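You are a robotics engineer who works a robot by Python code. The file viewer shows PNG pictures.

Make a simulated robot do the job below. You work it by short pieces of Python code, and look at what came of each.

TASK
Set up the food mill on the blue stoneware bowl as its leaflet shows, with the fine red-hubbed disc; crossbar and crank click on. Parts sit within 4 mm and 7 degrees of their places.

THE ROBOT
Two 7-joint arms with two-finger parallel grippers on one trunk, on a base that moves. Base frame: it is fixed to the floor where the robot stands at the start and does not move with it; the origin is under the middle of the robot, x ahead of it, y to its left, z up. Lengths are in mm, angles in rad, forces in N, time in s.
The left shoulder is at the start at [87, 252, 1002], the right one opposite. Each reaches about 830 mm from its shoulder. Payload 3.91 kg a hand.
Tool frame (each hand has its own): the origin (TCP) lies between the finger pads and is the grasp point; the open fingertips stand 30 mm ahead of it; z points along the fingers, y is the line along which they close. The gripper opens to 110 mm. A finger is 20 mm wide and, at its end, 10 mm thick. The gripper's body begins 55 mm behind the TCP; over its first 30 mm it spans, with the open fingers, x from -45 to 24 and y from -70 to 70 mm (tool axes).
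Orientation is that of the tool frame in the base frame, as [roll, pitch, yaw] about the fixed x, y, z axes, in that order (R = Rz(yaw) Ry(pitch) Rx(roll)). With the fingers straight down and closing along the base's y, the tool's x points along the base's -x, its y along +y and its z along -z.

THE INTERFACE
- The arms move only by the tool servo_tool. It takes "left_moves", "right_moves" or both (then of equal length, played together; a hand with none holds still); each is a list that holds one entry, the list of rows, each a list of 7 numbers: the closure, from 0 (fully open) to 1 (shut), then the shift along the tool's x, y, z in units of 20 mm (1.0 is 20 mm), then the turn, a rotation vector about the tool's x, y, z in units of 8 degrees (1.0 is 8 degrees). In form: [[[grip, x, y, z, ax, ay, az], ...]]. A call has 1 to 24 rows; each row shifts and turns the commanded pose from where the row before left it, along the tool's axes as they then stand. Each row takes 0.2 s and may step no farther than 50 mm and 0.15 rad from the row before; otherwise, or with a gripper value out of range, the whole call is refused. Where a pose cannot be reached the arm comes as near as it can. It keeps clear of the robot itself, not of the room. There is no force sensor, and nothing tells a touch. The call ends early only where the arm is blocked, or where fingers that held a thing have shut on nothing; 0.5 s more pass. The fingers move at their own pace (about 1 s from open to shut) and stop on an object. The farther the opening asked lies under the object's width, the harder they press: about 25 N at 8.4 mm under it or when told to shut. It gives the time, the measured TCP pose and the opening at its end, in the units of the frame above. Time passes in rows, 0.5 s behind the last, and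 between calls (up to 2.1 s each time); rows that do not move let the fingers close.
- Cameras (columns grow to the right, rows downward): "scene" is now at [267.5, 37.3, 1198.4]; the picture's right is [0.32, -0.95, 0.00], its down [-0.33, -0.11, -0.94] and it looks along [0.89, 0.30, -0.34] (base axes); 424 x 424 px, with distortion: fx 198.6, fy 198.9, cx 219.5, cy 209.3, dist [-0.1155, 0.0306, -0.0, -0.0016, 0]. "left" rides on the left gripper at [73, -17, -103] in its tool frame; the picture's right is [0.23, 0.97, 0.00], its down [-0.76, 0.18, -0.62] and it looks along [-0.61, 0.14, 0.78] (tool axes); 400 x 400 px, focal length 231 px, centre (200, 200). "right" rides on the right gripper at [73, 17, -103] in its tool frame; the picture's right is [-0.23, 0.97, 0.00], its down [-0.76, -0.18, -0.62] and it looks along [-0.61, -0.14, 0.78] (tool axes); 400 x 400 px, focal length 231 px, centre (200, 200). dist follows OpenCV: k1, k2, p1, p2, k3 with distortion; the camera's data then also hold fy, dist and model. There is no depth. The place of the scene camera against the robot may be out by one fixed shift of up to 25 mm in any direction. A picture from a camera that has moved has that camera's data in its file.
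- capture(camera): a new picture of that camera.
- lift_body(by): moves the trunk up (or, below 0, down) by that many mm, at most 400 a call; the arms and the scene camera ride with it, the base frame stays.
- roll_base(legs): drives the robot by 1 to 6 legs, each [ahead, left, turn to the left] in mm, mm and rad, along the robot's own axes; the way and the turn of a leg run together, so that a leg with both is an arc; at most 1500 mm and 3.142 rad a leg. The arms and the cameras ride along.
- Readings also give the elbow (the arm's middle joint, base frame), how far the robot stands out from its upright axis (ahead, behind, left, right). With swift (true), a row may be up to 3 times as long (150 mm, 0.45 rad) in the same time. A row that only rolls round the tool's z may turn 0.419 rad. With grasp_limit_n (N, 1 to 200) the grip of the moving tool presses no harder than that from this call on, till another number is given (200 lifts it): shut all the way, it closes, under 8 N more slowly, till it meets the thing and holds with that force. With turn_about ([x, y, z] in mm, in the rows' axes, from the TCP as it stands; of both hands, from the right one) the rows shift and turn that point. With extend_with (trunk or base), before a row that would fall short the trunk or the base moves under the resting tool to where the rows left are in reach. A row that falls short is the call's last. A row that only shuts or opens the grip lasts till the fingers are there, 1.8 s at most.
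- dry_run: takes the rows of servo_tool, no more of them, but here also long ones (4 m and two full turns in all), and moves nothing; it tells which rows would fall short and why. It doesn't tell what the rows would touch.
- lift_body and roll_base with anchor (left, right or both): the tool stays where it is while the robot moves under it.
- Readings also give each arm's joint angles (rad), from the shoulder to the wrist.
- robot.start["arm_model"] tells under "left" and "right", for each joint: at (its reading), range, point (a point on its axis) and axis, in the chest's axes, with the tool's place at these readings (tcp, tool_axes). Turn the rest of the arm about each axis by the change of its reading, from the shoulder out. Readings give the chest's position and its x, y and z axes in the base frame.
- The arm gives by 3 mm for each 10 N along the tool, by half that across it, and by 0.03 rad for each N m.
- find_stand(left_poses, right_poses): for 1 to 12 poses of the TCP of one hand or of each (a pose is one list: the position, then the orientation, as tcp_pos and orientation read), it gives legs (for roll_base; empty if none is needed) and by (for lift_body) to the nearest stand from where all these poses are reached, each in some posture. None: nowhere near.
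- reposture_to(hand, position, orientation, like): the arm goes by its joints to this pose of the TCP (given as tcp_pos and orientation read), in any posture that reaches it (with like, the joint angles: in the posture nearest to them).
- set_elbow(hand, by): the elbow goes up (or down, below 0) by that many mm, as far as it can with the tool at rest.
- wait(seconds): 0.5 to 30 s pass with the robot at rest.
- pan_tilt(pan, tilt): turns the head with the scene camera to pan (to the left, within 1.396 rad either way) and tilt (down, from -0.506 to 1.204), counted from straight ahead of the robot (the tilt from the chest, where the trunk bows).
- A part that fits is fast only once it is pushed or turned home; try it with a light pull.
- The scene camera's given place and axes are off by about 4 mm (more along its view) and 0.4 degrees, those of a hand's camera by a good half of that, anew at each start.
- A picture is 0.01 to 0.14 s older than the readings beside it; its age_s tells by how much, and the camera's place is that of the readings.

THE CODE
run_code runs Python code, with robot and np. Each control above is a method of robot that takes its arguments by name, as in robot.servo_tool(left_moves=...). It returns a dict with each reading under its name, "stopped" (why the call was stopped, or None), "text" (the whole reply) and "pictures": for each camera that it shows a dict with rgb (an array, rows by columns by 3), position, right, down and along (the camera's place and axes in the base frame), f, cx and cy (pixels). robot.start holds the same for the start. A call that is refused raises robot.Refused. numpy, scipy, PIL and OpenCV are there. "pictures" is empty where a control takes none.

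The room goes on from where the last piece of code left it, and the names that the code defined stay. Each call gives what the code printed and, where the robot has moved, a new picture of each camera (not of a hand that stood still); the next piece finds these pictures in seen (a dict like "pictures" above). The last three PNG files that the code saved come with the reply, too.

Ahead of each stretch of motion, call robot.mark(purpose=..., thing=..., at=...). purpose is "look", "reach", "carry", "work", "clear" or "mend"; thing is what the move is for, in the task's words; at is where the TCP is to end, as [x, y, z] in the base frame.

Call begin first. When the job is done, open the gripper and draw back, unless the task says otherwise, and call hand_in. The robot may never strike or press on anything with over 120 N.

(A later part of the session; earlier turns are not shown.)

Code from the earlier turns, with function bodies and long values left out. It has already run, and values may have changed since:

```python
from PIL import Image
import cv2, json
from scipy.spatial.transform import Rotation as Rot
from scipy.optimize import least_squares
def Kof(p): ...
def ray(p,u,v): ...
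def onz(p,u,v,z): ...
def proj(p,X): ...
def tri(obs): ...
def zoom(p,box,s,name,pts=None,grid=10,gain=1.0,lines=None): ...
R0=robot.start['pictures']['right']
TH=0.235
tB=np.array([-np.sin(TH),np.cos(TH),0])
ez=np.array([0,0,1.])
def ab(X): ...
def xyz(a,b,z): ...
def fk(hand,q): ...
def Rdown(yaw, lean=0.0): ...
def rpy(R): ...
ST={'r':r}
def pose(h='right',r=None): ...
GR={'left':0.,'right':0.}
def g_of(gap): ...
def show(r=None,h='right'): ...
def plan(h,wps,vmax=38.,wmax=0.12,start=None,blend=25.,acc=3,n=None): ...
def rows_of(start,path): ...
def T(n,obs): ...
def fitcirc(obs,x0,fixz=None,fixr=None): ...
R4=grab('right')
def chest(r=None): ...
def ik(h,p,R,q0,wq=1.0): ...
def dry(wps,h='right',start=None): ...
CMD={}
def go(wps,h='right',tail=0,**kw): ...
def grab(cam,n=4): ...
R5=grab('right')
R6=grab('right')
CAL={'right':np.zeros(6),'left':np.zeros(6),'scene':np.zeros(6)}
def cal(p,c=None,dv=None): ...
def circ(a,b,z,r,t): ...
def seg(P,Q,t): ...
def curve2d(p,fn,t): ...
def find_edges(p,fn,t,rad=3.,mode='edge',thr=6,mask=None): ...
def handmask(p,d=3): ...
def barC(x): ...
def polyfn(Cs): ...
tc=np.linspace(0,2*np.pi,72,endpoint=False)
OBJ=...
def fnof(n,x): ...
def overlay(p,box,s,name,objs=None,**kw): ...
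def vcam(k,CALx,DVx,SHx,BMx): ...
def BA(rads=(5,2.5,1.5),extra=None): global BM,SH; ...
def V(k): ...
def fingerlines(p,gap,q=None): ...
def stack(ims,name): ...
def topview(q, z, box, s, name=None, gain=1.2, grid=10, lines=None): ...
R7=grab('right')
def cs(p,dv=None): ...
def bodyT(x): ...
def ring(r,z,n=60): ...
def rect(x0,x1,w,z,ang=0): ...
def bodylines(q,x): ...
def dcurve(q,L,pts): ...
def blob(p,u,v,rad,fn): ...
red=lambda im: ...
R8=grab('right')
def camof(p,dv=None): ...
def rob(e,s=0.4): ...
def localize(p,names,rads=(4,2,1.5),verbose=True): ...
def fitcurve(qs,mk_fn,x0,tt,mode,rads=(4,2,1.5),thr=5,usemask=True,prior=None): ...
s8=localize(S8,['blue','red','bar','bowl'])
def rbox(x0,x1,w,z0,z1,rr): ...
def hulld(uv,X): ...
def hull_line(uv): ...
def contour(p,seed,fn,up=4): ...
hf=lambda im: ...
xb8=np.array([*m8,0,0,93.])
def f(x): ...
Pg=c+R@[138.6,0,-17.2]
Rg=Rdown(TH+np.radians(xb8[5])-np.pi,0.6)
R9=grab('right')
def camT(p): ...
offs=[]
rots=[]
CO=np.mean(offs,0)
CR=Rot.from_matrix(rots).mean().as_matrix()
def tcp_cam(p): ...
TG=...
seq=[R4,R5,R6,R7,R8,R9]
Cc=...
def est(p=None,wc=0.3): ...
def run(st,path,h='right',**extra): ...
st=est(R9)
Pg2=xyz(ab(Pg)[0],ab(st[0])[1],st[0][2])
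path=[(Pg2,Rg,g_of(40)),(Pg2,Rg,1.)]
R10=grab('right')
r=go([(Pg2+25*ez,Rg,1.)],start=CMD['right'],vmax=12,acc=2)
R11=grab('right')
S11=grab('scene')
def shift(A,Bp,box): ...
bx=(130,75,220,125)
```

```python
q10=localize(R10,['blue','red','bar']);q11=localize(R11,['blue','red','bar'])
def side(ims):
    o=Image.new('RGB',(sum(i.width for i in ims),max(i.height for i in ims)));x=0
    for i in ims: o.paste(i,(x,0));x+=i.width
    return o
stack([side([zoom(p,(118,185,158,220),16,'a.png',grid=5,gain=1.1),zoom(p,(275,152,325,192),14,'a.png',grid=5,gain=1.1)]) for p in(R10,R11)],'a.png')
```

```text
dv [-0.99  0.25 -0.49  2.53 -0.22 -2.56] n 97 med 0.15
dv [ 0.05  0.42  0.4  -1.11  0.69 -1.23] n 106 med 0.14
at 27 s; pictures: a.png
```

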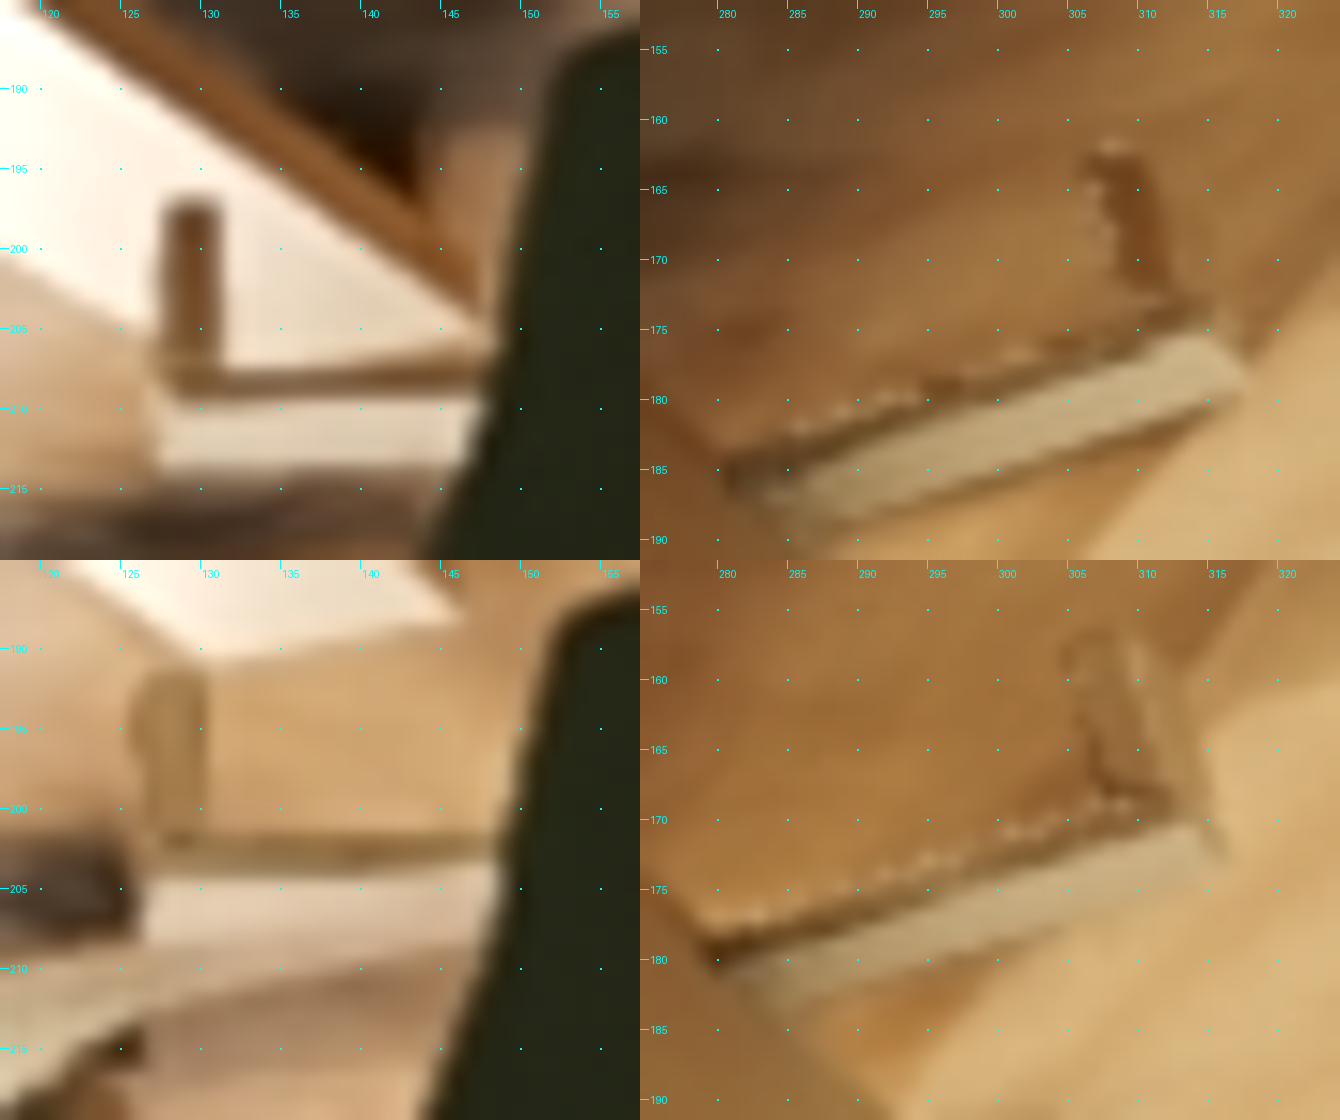

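```python
c,R=bodyT(xb8)
def onplane(q,u,v,P0,n): o,d=ray(q,u,v);return o+d*((P0-o)@n)/(d@n)
FE=[]
for ang,sg,pts,pts2 in((60,-1,[(131.4,196.8),(127.5,196.8),(127.3,209.8),(131.5,207.5)],[(130.6,191.2),(126.6,191.2),(126.3,204.3),(130.5,201.8)]),(-60,1,[(306,162.8),(310.3,162),(314.7,174.8)],[(304.5,157.3),(308.7,156.5),(313.2,169.8)])):
    Rr=R@Rot.from_euler('z',np.radians(ang)).as_matrix()
    for (u,v),uv2 in zip(pts,pts2):
        X=onplane(q10,u,v,c+Rr[:,1]*sg*7.3,Rr[:,1]);print(ang,Rr.T@(X-c));FE.append((X,uv2))
cp,cA=camT(q10)
CAL_A=Rot.from_rotvec(CAL['right'][3:]*1e-3).as_matrix();CO2=CO+CR@CAL['right'][:3];CR2=CR@CAL_A
def tcp_q(q): cp,cA=camT(q);Q=cA@CR2.T;return cp-Q@CO2,Q
P10,Q10=tcp_q(q10);piv=P10+Q10@[0,0,10]
def f(x): return (proj(q10,[piv+Rot.from_rotvec(Q10[:,1]*x[0]).apply(X-piv)+ez*x[1] for X,_ in FE]+[piv+Rot.from_rotvec(Q10[:,1]*x[0]).apply(c+R@[198,0,-32]-piv)+ez*x[1]])-np.array([u for _,u in FE]+[proj(q10,c+R@[198,0,-32])[0]+[1.5,8]])).ravel()
s=least_squares(f,[0,0]);print(s.x,s.fun)
Dr=Rot.from_rotvec(Q10[:,1]*s.x[0]).as_matrix()
cH=Q10.T@(piv+Dr@(c-piv)+ez*s.x[1]-P10);RH=Q10.T@Dr@R;print(cH)
def tcp_for_body(x): c,R=bodyT(x);Q=R@RH.T;return c-Q@cH,Q
st=est(R11);c1=ab(st[0]+st[1]@cH);R1=st[1]@RH;print(c1,ab(R1[:,2]))
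N=24;w=np.array([min(1,(i+1)/3,(N-i)/3) for i in range(N)]);ss=np.cumsum(w)/w.sum()
sm=lambda x:(lambda y:y*y*(3-2*y))(np.clip(x,0,1))
bw=OBJ['bowl'];P0b,Q0b=tcp_for_body([*c1,0,0,xb8[5]]);dR=Rot.from_matrix(Q0b.T@st[1]).as_rotvec()
path=[]
for i,s_ in enumerate(ss):
    t=(i+1)/N;l=0.5*sm((t-0.04)/0.96)+0.5*s_
    a=c1[0]+(bw[0]-c1[0])*l+55*np.sin(np.pi*l);b=c1[1]+(bw[1]-c1[1])*l
    z=c1[2]+(1078-c1[2])*sm(t/0.36)-20*sm((t-0.75)/0.25)
    cc,RR=bodyT([a,b,z,0,0,xb8[5]+(270-xb8[5])*s_]);Q=RR@RH.T@Rot.from_rotvec(dR*(1-sm(t/0.4))).as_matrix()
    path.append((cc-Q@cH,Q,1.))
rows=np.array(rows_of(st,path));print(np.linalg.norm(rows[:,1:4],axis=1)*20,np.linalg.norm(rows[:,4:],axis=1)*np.radians(8)*100)
q=np.array(r['right_joint angles'])
for i,(pp,RR,_) in enumerate(path):
    q,e,el=ik('right',pp,RR,q)
    if i%3==2: print(ab(pp),q,round(e,1),el)
print(robot.dry_run(right_moves=[rows.tolist()])['text'])
```

```text
60 [100.16  -7.3  -55.31]
60 [103.85  -7.3  -55.37]
60 [104.47  -7.3  -42.02]
60 [100.49  -7.3  -44.23]
-60 [100.05   7.3  -55.13]
-60 [103.53   7.3  -54.4 ]
-60 [103.88   7.3  -41.99]
[ 0.06 -0.49] [-0.32  0.26 -0.23  0.34  0.25  0.37  0.18  0.47  0.54 -0.48  0.66 -0.42  0.3  -0.68 -0.91  0.01]
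[-119.38    0.96   71.5 ]
[864.52  43.93 961.43] [ 0.   -0.06  1.  ]
[ 8.14 17.85 25.83 26.82 26.42 24.49 21.14 16.89 13.62 12.54 11.64 10.88 10.26  9.8   9.5   9.43  9.63 10.16 11.13 12.73 14.34 15.67 11.81  5.89] [ 4.67  9.33 13.99 13.99 13.99 13.99 13.99 13.99 14.   14.02 14.02 14.02 14.02 14.02 14.02 14.02 14.02 14.02 14.02 14.02 14.02 14.02  9.35  4.67]
[818.79 201.9  983.67] [ 2.11  0.62 -2.07  1.64  1.31 -1.65  2.44] 0.0 [ 635.53   57.19 1250.11]
[ 770.12  228.45 1038.13] [ 2.25  0.72 -2.05  2.01  1.22 -1.65  2.29] 0.0 [ 615.39   27.42 1285.38]
[ 732.44  251.55 1061.62] [ 2.31  0.81 -2.01  2.27  1.11 -1.58  2.06] 0.0 [ 597.68   -0.25 1292.85]
[ 704.74  272.99 1061.53] [ 2.26  0.93 -1.94  2.42  0.99 -1.43  1.74] 0.0 [ 580.76  -32.14 1273.75]
[ 686.61  296.17 1061.53] [ 2.2   1.04 -1.87  2.47  0.99 -1.21  1.33] 0.0 [ 561.91  -59.03 1253.75]
[ 680.68  324.48 1061.53] [ 2.15  1.08 -1.82  2.4   1.17 -0.96  0.81] 0.0 [ 555.86  -67.14 1242.56]
[ 690.96  359.48 1051.53] [ 2.05  1.   -1.76  2.21  1.51 -0.82  0.15] 0.0 [ 575.57  -47.99 1230.98]
[ 706.57  387.2  1041.53] [ 1.95  0.89 -1.68  2.01  1.77 -0.87 -0.33] 0.0 [ 599.98  -18.02 1213.96]
every row is in reach
at 27 s; pictures: scene
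```

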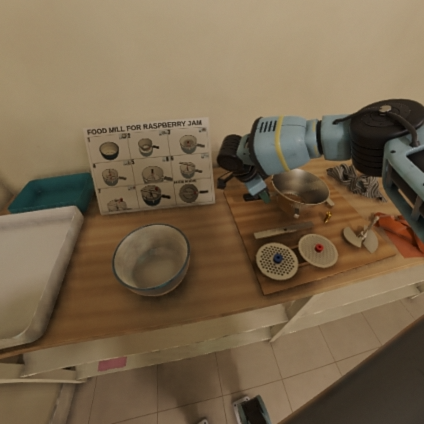

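```python
path=[]
for i,s_ in enumerate(ss):
    t=(i+1)/N;l=0.5*sm((t-0.04)/0.96)+0.5*s_
    a=c1[0]+(bw[0]-c1[0])*l+55*np.sin(np.pi*l)+22*np.sin(np.pi*l)**2;b=c1[1]+(bw[1]-c1[1])*l
    z=c1[2]+(1078-c1[2])*sm(t/0.36)-20*sm((t-0.75)/0.25)
    cc,RR=bodyT([a,b,z,0,0,xb8[5]+(270-xb8[5])*s_]);Q=RR@RH.T@Rot.from_rotvec(dR*(1-sm(t/0.4))).as_matrix()
    path.append((cc-Q@cH,Q,1.))
r=run(st,path)
R12=grab('right');S12=grab('scene');print(shift(R11,R12,(130,85,220,135)))
BODYL=[ring(97,0),rect(114,200,12,-19)]+[rect(80,104,7.3,-42,k) for k in(60,180,300)]+[rect(100,104,7.3,-55,k) for k in(60,180,300)]+[ring(63,-86)]
def xbody(c,R):
    z=ab(R[:,2]);x=ab(R[:,0]);return np.array([*ab(c),np.degrees(-z[1]),np.degrees(z[0]),np.degrees(np.arctan2(x[1],x[0]))%360])
st=est(R12);xb=xbody(st[0]+st[1]@cH,st[1]@RH);print(xb)
q12=cal(R12);s12=localize(S12,['blue','red','bar'])
bl=lambda q:[proj(q,circ(*OBJ['bowl'][:3],rr,np.linspace(0,6.29,80))) for rr in(89.4,95)]
zoom(R12,(60,50,360,250),4.4,'a.png',grid=20,gain=1.2,lines=bodylines(q12,xb)+bl(q12))
zoom(S12,(85,185,235,305),8,'b.png',gain=1.5,lines=bodylines(s12,xb)+bl(s12))
```

```text
rows 24 err [-0.43 -2.24 -0.83] rot [-0.59  0.37 -0.16]
t 32.0 stopped None {"right joints allow a turn about the tool's z of": [4.014, -2.618]} abz [ 706.14  384.96 1040.7 ] rpy [3.132, 0.648, -1.35] gap 25.7 q [2.236, 0.838, -2.028, 2.007, 1.951, -0.682, -0.408] elbow [ 598.5    -6.64 1271.5 ] chest [153.4, 462.9, 1211.7] base [134.9, 454.5, 0.434]
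(array([ 2.38, 15.  ]), 0.277)
[ 707.2   524.12 1056.25   -0.42    0.24  269.89]
dv [ 0.11 -0.16  0.24 -0.93 -1.28 -0.62] n 186 med 0.12
at 32 s; pictures: scene, right, a.png, b.png
```

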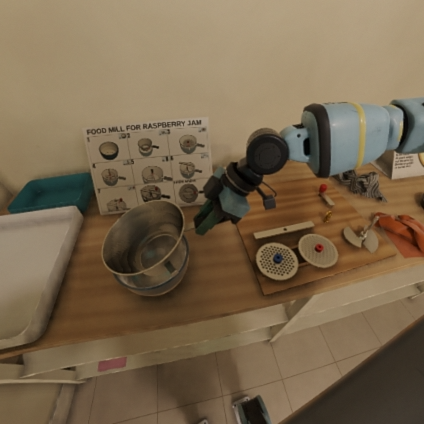

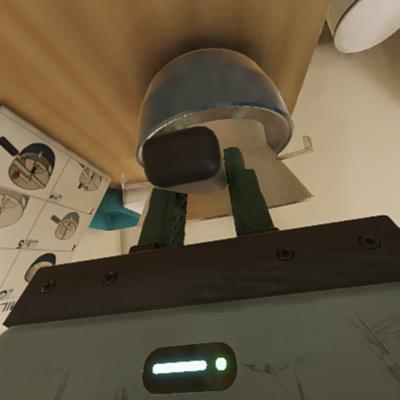

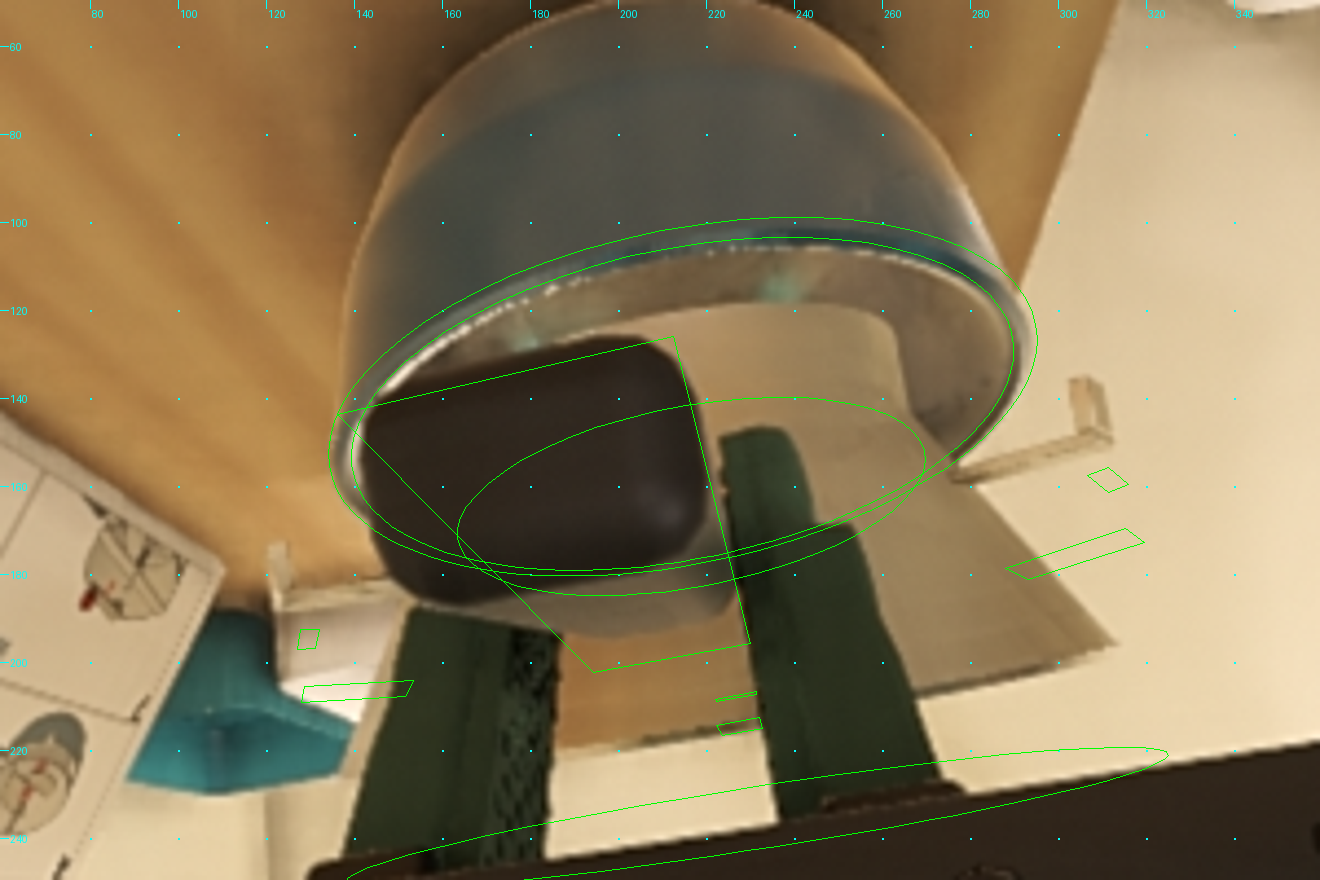

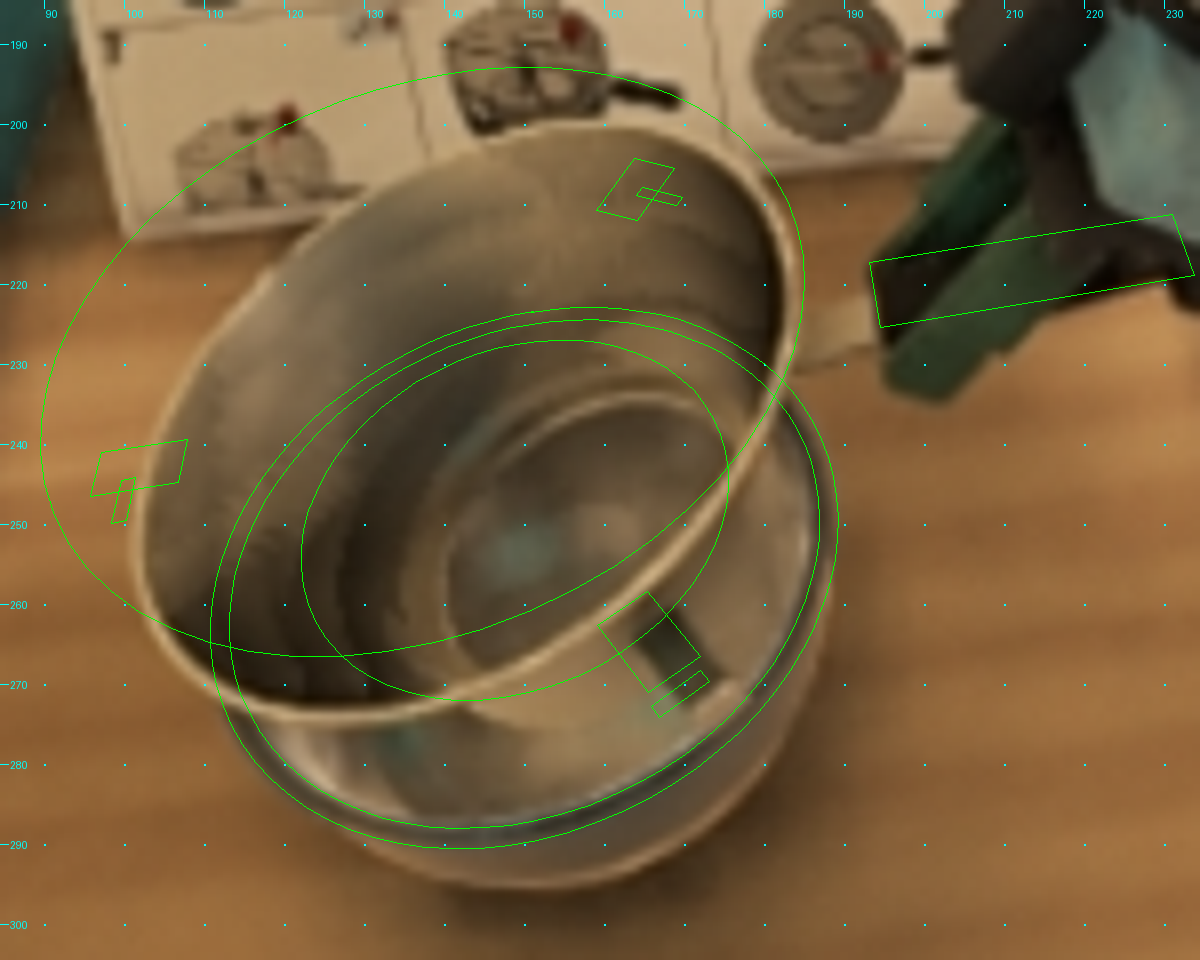

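```python
def hookpt(ang,r_,z,sg): return Rot.from_euler('z',np.radians(ang)).apply([r_,sg*7.3,z])
def rimfn(x):
    c,R=bodyT(x);return lambda t:c+np.stack([97*np.cos(t),97*np.sin(t),0*t],1)@R.T
def droop(P,Q,al,dz=0):
    piv=P+Q@[0,0,10];D=Rot.from_rotvec(Q[:,1]*al).as_matrix();return xbody(piv+D@(P+Q@cH-piv)+dz*ez,D@Q@RH)
xb=droop(*st,0.22);print(xb)
def fitbody(x0,sq,hq,hp,rads=(4,2,1.5)):
    x=np.array(x0,float)
    for rad in rads:
        t,X=find_edges(sq,rimfn(x),tc,rad,'bright',thr=3)
        def e(x):
            c,R=bodyT(x);u,nn=curve2d(sq,rimfn(x),t)
            return ((X-u)*nn).sum(1),(proj(hq,[c+R@p for p,_ in hp])-np.array([u for _,u in hp])).ravel() if hp else np.zeros(0)
        x=least_squares(lambda x:np.r_[rob(e(x)[0]),e(x)[1]/0.7,(x-x0)/np.array([3,5,8,10,2,1.5])],x).x
    print('body',x,len(t),np.median(np.abs(e(x)[0])).round(2),e(x)[1]);return x
HP=[(hookpt(60,100,-55,-1),(124.5,172.5)),(hookpt(60,104,-55,-1),(120.3,172.5)),(hookpt(-60,100,-55,1),(302.3,135.5)),(hookpt(-60,104,-55,1),(306.5,134.5)),(hookpt(-60,104,-42,1),(311,148.3))]
xb12=fitbody(xb,s12,q12,HP)
c,R=bodyT(xb12)
for p in([-100,0,-55],[-104,0,-55],[-100,0,-44.5]): print(ab(c+R@p))
for k in (60,-60): print(ab(c+R@hookpt(k,100,-55,0)))
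fitcurve([s12],lambda x:(lambda t:circ(*x,949.9,89.4,t)),OBJ['bowl'][:2],np.linspace(2.3,4.9,40),'up')
zoom(R12,(100,90,330,230),6,'a.png',grid=10,gain=1.1,lines=bodylines(q12,xb12))
zoom(S12,(85,185,235,305),8,'b.png',gain=1.5,lines=bodylines(s12,xb12))
print(shift(R12,seen['right'],(295,130,320,155)),shift(R12,grab('right'),(295,130,320,155)))
```

```text
[ 707.06  526.05 1026.83  -12.91    0.32  269.96]
body [ 710.02  525.3  1024.79  -13.15    0.53  268.25] 72 0.25 [-0.43 -0.21 -0.58  0.21 -0.14  0.62  0.53  0.12 -1.12  1.04]
[712.46 610.11 948.47]
[712.57 614.01 947.55]
[712.55 612.5  958.69]
[794.61 461.46 982.42]
[621.48 466.78 982.82]
fit [706.44 527.08] n [40] med 0.24
(array([0., 0.]), 0.999) (array([0., 0.]), 0.999)
at 32 s; pictures: a.png, b.png
```

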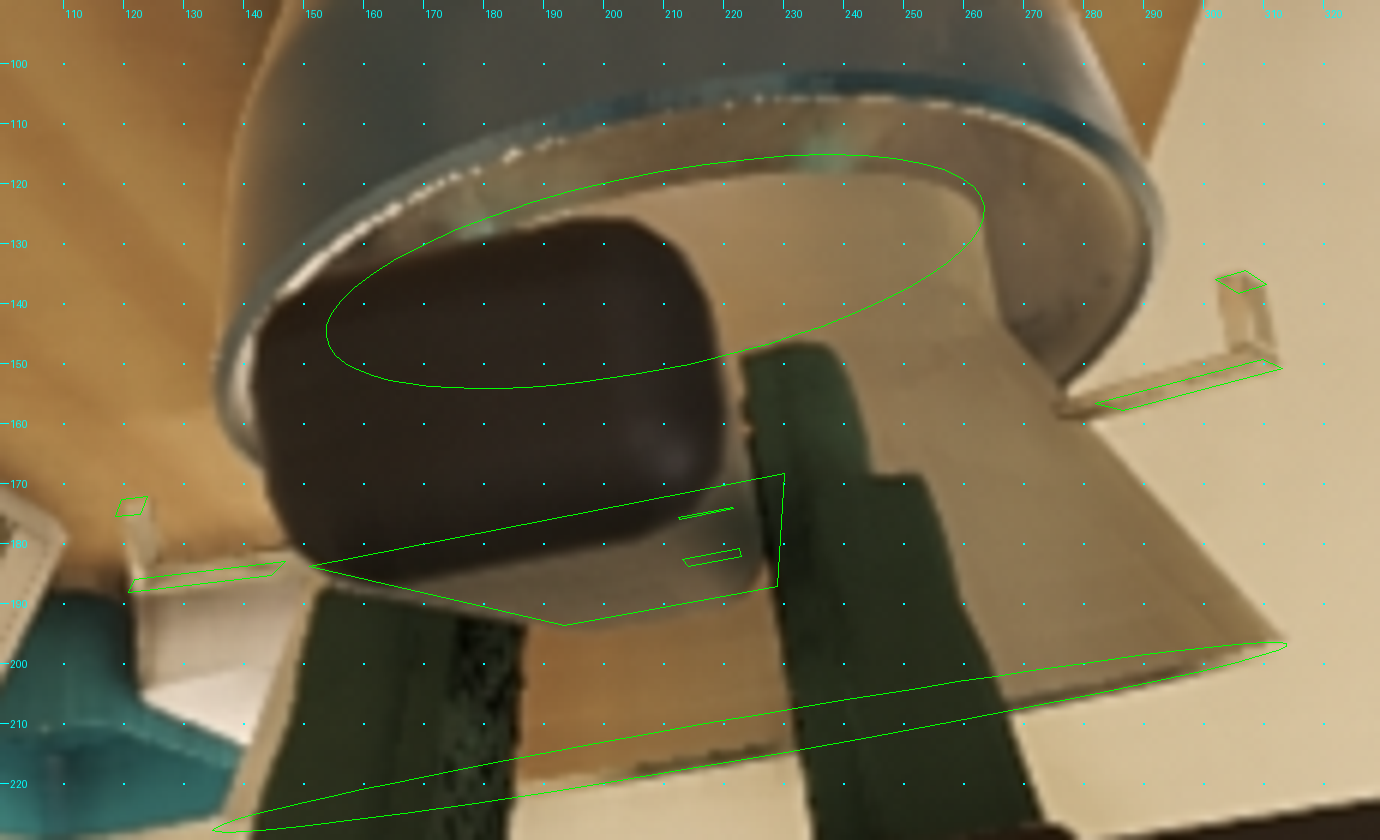

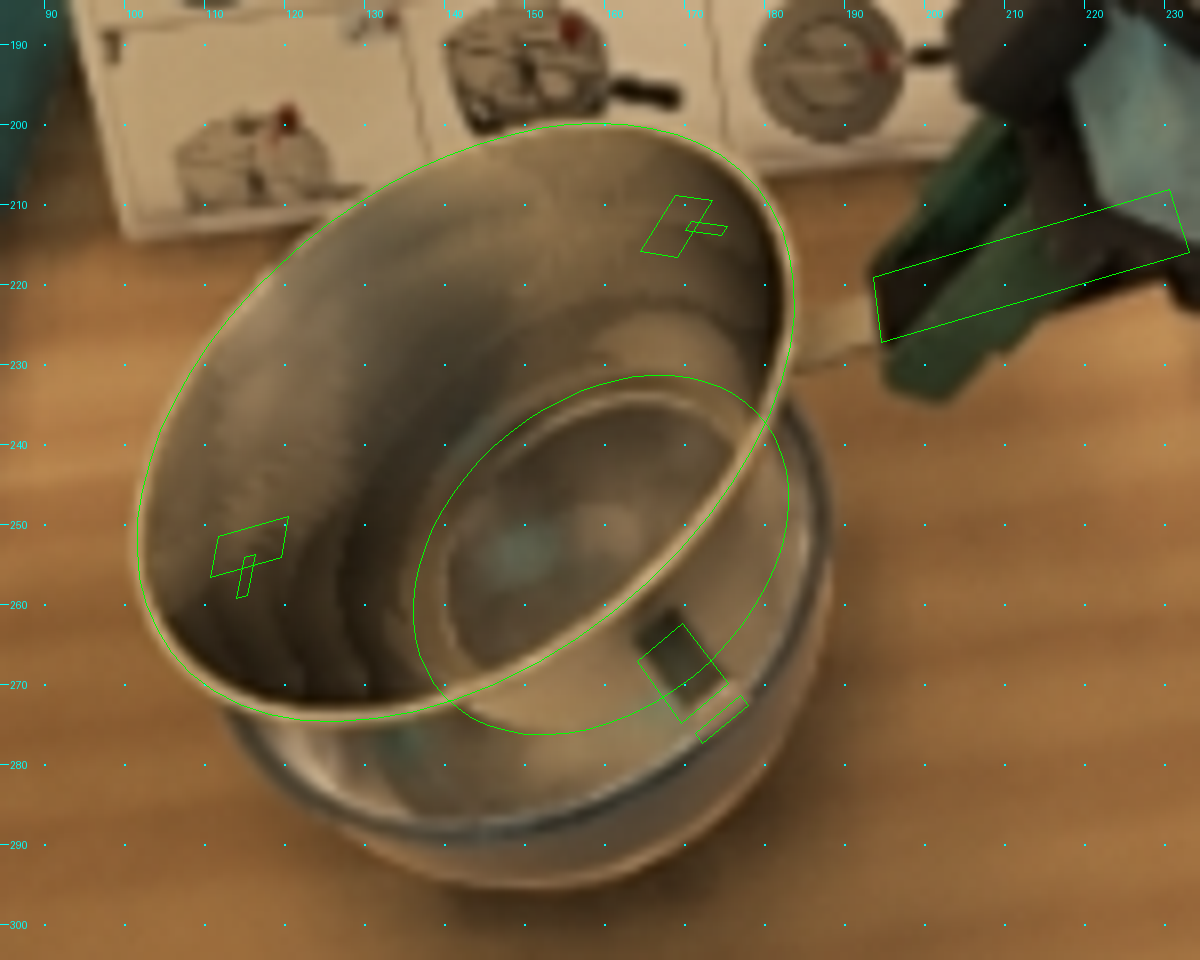

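```python
print('bowl shift',shift(S11,S12,(125,282,178,298)),shift(S11,S12,(183,240,192,275)),'ref',shift(S11,S12,(262,250,292,275)),shift(S11,S12,(100,135,200,175)))
c,R=bodyT(xb12);st=est(R12,0.1);P,Q=st;piv=P+Q@[0,0,10];pb=R.T@(piv-c);print('pivot in body',pb,ab(piv))
BC=np.array([706.5,526.0])
dyaw=np.radians(1.2)
ct,Rt=bodyT([*BC,996.5,0,0,xb12[5]+1.2]);pivT=ct+Rt@pb;print(ab(pivT))
path=[]
for f_,dl,z in((0.0,4,1032),(0.3,9.5,1027),(0.7,14.3,1015),(0.95,16.2,1003),(1,16.5,996)):
    Qn=Rot.from_euler('z',dyaw*f_).as_matrix()@Rot.from_rotvec(-np.radians(0.4)*f_*tB).as_matrix()@Q@Rot.from_euler('y',-np.radians(dl)).as_matrix()
    pv=piv+(pivT-piv)*f_;pv[2]=z+(piv[2]-1032)*(1-f_);path.append((pv-Qn@[0,0,10],Qn,1.));print(ab(pv),ab(Qn[:,2]))
print(robot.dry_run(right_moves=[rows_of(st,path)])['text'])
```

```text
bowl shift (array([-1.25,  0.  ]), 0.893) (array([-1.38,  1.25]), 0.848) ref (array([0., 0.]), 0.992) (array([-0.25, -0.12]), 0.986)
pivot in body [132.11   1.24 -22.86] [ 707.17  391.48 1032.61]
[706.48 393.89 973.64]
[ 707.17  391.48 1032.61] [ 0.    0.66 -0.75]
[ 706.97  392.2  1027.43] [-0.    0.73 -0.69]
[ 706.69  393.16 1015.18] [-0.01  0.78 -0.62]
[ 706.52  393.76 1003.03] [-0.01  0.8  -0.6 ]
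[706.48 393.89 996.  ] [-0.01  0.81 -0.59]
every row is in reach
at 32 s; pictures: scene
```

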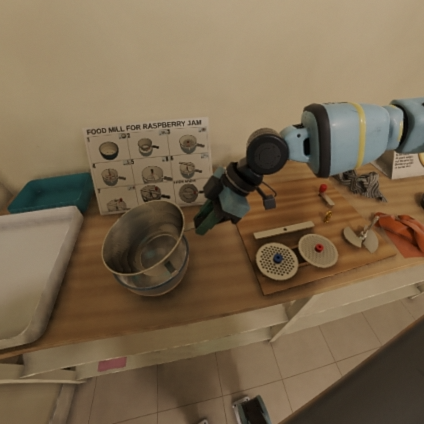

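```python
s11=localize(S11,['blue','red','bar'])
arc=np.linspace(2.3,4.8,50);fb=lambda x:(lambda t:circ(*x,949.9,89.4,t))
b11=fitcurve([s11],fb,OBJ['bowl'][:2],arc,'up');b12=fitcurve([s12],fb,OBJ['bowl'][:2],arc,'up');fitcurve([s11],fb,OBJ['bowl'][:2],tc,'up')
fd=lambda x:(lambda t:circ(*x,951,91.5,t))
d11=fitcurve([s11],fd,OBJ['bowl'][:2],arc,'dark',thr=3);d12=fitcurve([s12],fd,OBJ['bowl'][:2],arc,'dark',thr=3)
BC=OBJ['bowl'][:2]+(b12-b11+d12-d11)/2;print(BC)
ct,Rt=bodyT([*BC,996.5,0,0,xb12[5]+1.2]);pivT=ct+Rt@pb
path=[]
for f_,dl,z in((0.0,4,1033),(0.2,9.5,1028),(0.7,14.3,1016),(0.95,16.2,1004),(1,16.5,997)):
    Qn=Rot.from_euler('z',dyaw*f_).as_matrix()@Rot.from_rotvec(-np.radians(0.4)*f_*tB).as_matrix()@Q@Rot.from_euler('y',-np.radians(dl)).as_matrix()
    pv=piv+(pivT-piv)*f_;pv[2]=z+(piv[2]-1032)*(1-f_);path.append((pv-Qn@[0,0,10],Qn,1.))
assert np.linalg.norm(BC-[706.5,527.5])<3
r=run(st,path)
R13=grab('right');S13=grab('scene');q13=cal(R13);s13=localize(S13,['blue','red','bar'])
OBJ['bowl'][:2]=BC
xb=fitbody([*BC,1020,0,0,269.5],s13,q13,[])
zoom(R13,(80,80,330,230),5.5,'a.png',grid=10,gain=1.1,lines=bodylines(q13,xb)+bl(q13))
zoom(S13,(85,185,235,305),8,'b.png',gain=1.5,lines=bodylines(s13,xb)+bl(s13))
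```

```text
dv [ 0.11 -0.16  0.23 -0.84 -1.22 -0.18] n 172 med 0.12
fit [705.34 525.54] n [50] med 0.19
fit [706.51 526.87] n [50] med 0.19
fit [705.68 525.42] n [72] med 0.13
fit [704.67 524.96] n [48] med 0.22
fit [705.79 526.34] n [50] med 0.14
[707.54 526.73]
rows 5 err [-0.47 -0.81 -0.32] rot [ 0.24 -0.39  0.39]
t 33.3 stopped None {"right joints allow a turn about the tool's z of": [4.363, -2.269]} abz [ 707.15  385.75 1002.6 ] rpy [-3.129, 0.941, -1.306] gap 25.6 q [1.936, 0.956, -1.899, 1.991, 2.108, -0.461, -0.805] elbow [ 584.92  -37.63 1202.1 ] chest [153.1, 463.2, 1212.2] base [134.9, 454.6, 0.436]
dv [ 0.14 -0.16  0.18 -0.82 -1.07 -0.72] n 186 med 0.12
body [ 707.51  528.56 1006.12   -6.45   -0.35  269.5 ] 71 0.12 []
at 33 s; pictures: scene, right, a.png, b.png
```

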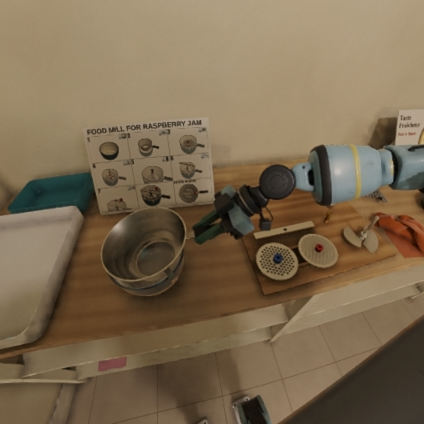

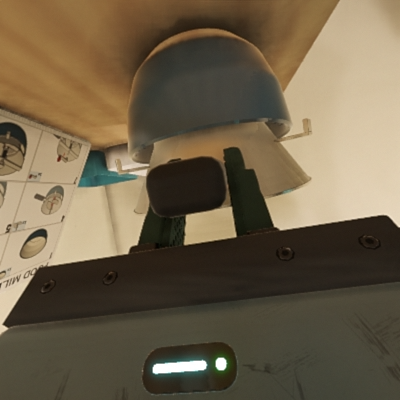

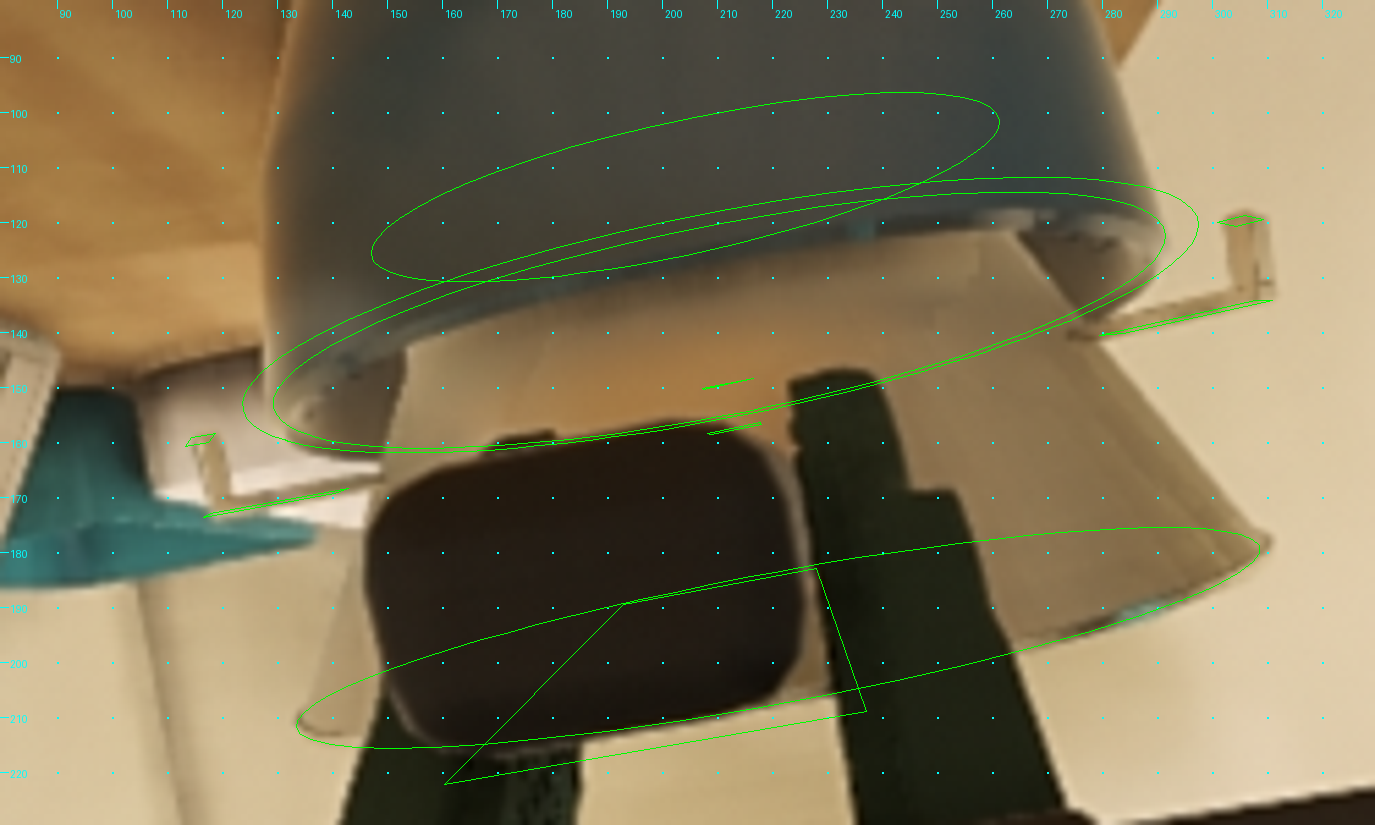

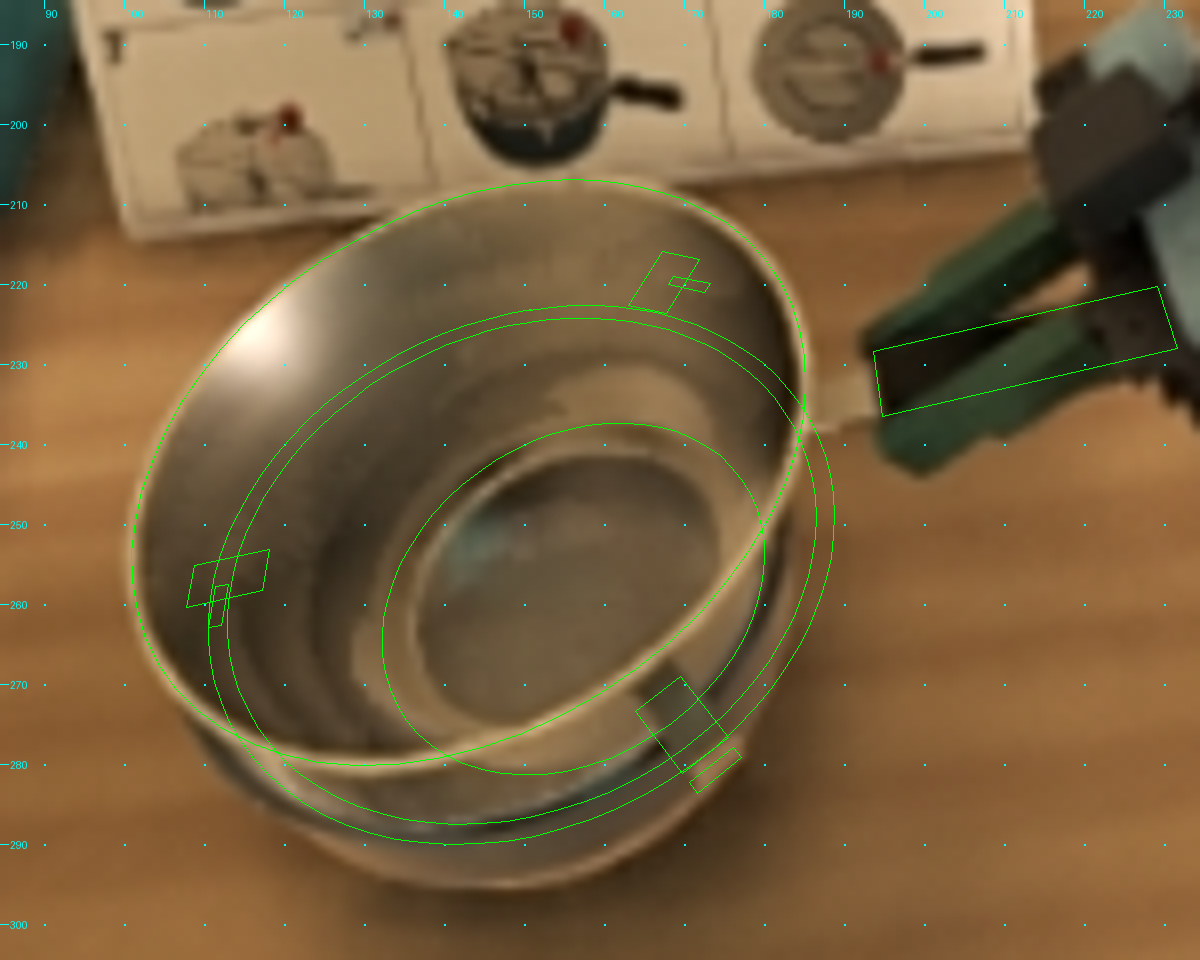

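```python
def bowlfn(x,r_,dz=0):
    c,R=bodyT([x[0],x[1],x[2],x[3],x[4],0]);return lambda t:c+np.stack([r_*np.cos(t),r_*np.sin(t),dz+0*t],1)@R.T
arc2=np.r_[np.linspace(2.3,3.85,36),np.linspace(4.3,4.8,10)]
b13=fitcurve([s13],fb,[707,536],arc2,'up');d13=fitcurve([s13],fd,[707,536],arc2,'dark',thr=3)
b11b=fitcurve([s11],fb,[706,525],arc2,'up');d11b=fitcurve([s11],fd,[706,525],arc2,'dark',thr=3)
BC=np.array([706.4,525.4])+(b13-b11b+d13-d11b)/2;print(BC);OBJ['bowl'][:2]=BC
HP=[(hookpt(60,100,-55,-1),(119.3,158.3)),(hookpt(60,104,-55,-1),(115,158.8)),(hookpt(-60,100,-55,1),(302,118.5)),(hookpt(-60,104,-55,1),(306.8,117.7))]
xb13=fitbody(xb,s13,q13,HP,rads=(2,1.5));c,R=bodyT(xb13)
for p in([-100,0,-55],[-104,0,-55],[-104,0,-42]): print(ab(c+R@p))
st=est(R13,0.1);P,Q=st;print('handle end in tool',Q.T@(c+R@[200,0,-17]-P),'pivot',R.T@(P+Q@[0,0,10]-c))
bl=lambda q:[proj(q,circ(*OBJ['bowl'][:2],z,rr,np.linspace(0,6.29,80))) for rr,z in((91.5,952),(93.7,950))]
zoom(R13,(80,10,330,230),5.5,'a.png',grid=10,gain=1.2,lines=bl(q13))
stack([zoom(S13,(95,225,245,305),8,'b.png',gain=1.5,lines=bl(s13)),zoom(S11,(95,225,245,305),8,'b.png',gain=1.5)],'b.png')
```

```text
fit [708.45 538.85] n [42] med 0.14
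fit [707.74 538.46] n [43] med 0.14
fit [705.37 525.34] n [46] med 0.25
fit [704.65 524.76] n [44] med 0.19
[709.48 539.01]
body [ 707.32  528.55 1005.88   -6.4    -0.56  268.05] 72 0.13 [-0.03 -0.26 -0.17 -0.05 -0.48  0.81 -0.26  0.29]
[711.32 621.74 940.11]
[711.46 625.71 939.67]
[711.33 627.16 952.59]
handle end in tool [ 27.36   8.26 -51.31] pivot [132.86   4.83 -23.62]
at 33 s; pictures: a.png, b.png
```

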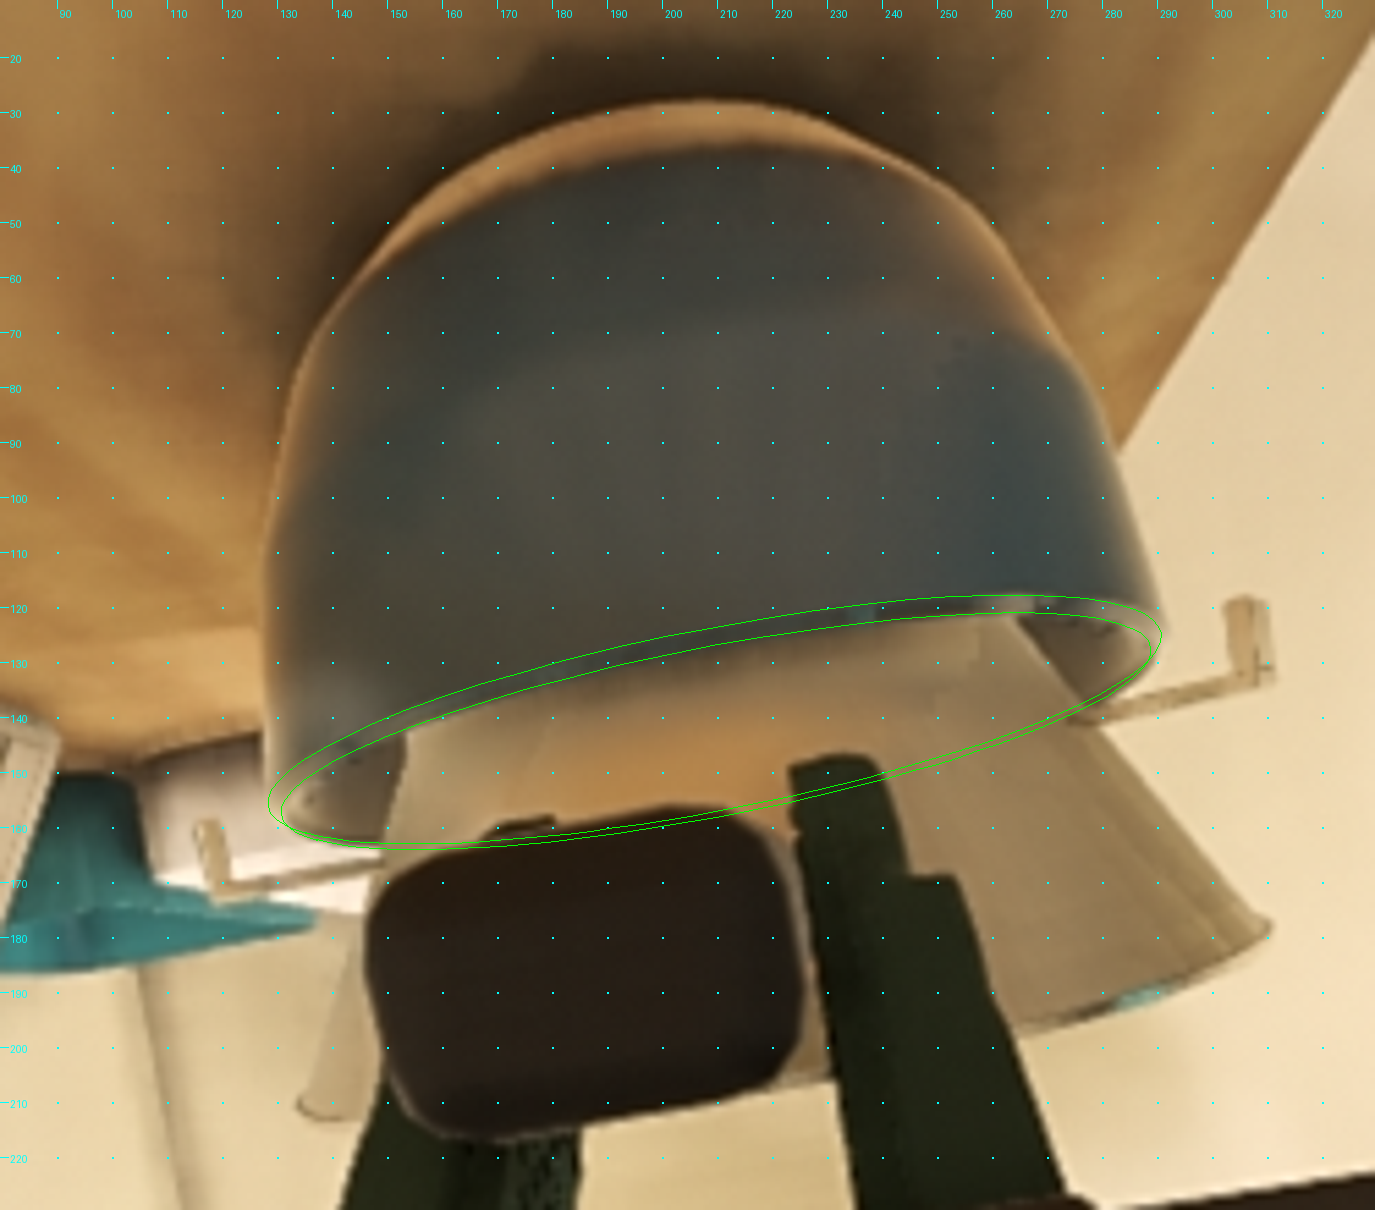

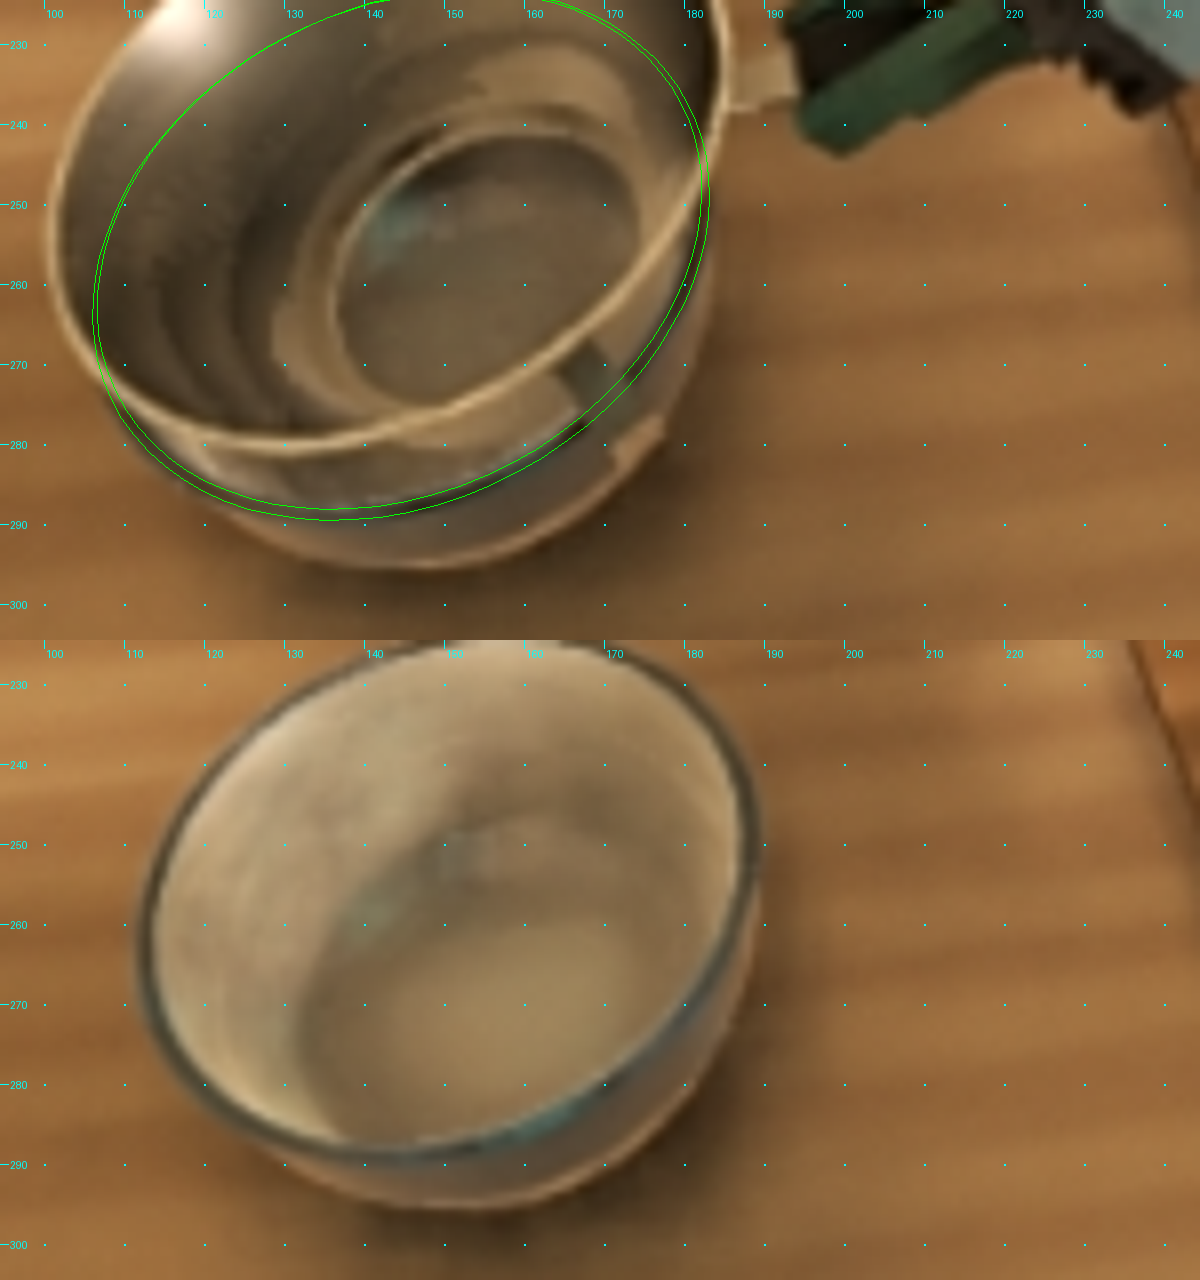

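```python
piv=P+Q@[0,0,10];pb=R.T@(piv-c);ct,Rt=bodyT([709.2,539.0,996.5,0,0,xb13[5]]);pivT=ct+Rt@pb;d=ab(pivT-piv);print(ab(piv),ab(pivT))
robot.mark(purpose="mend",thing="food mill body",at=(pivT+xyz(0,-9,50)).tolist())
path=[]
for da,db,dz,dl in((0,-4,4,0),(0,-6,20,2),(0.3*d[0],-3,33,6),(0.8*d[0],0.55*d[1],31,8.2),(d[0],d[1],24,9)):
    Qn=Q@Rot.from_euler('y',-np.radians(dl)).as_matrix();path.append((piv+xyz(da,db,dz)-Qn@[0,0,10],Qn,1.))
t=robot.dry_run(right_moves=[rows_of(st,path)])['text'];print(t);assert 'every row' in t
r=run(st,path)
R14=grab('right');S14=grab('scene');q14=cal(R14);s14=localize(S14,['blue','red','bar'])
xb=fitbody([*BC,1040,-1,0,268.5],s14,q14,[],rads=(6,3,2,1.5))
zoom(R14,(80,60,330,230),5.5,'a.png',grid=10,gain=1.1,lines=bodylines(q14,xb)+bl(q14))
zoom(S14,(85,185,235,305),8,'b.png',gain=1.5,lines=bodylines(s14,xb)+bl(s14))
```

```text
[707.8  393.8  997.23] [709.51 406.06 972.88]
every row is in reach
rows 5 err [0.24 2.95 1.41] rot [-0.25  0.05 -0.39]
t 35.4 stopped None {"right joints allow a turn about the tool's z of": [4.363, -2.269]} abz [ 709.87  400.11 1027.2 ] rpy [-3.127, 1.093, -1.312] gap 25.7 q [1.799, 0.977, -1.733, 1.984, 2.248, -0.433, -0.958] elbow [ 579.41  -42.99 1179.2 ] chest [152.5, 464.1, 1211.0] base [134.9, 454.6, 0.436]
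dv [ 0.12 -0.19  0.18 -0.92 -1.07 -0.61] n 186 med 0.06
body [ 709.58  541.1  1044.16    0.26   -0.11  268.5 ] 72 0.12 []
at 35 s; pictures: scene, right, a.png, b.png
```

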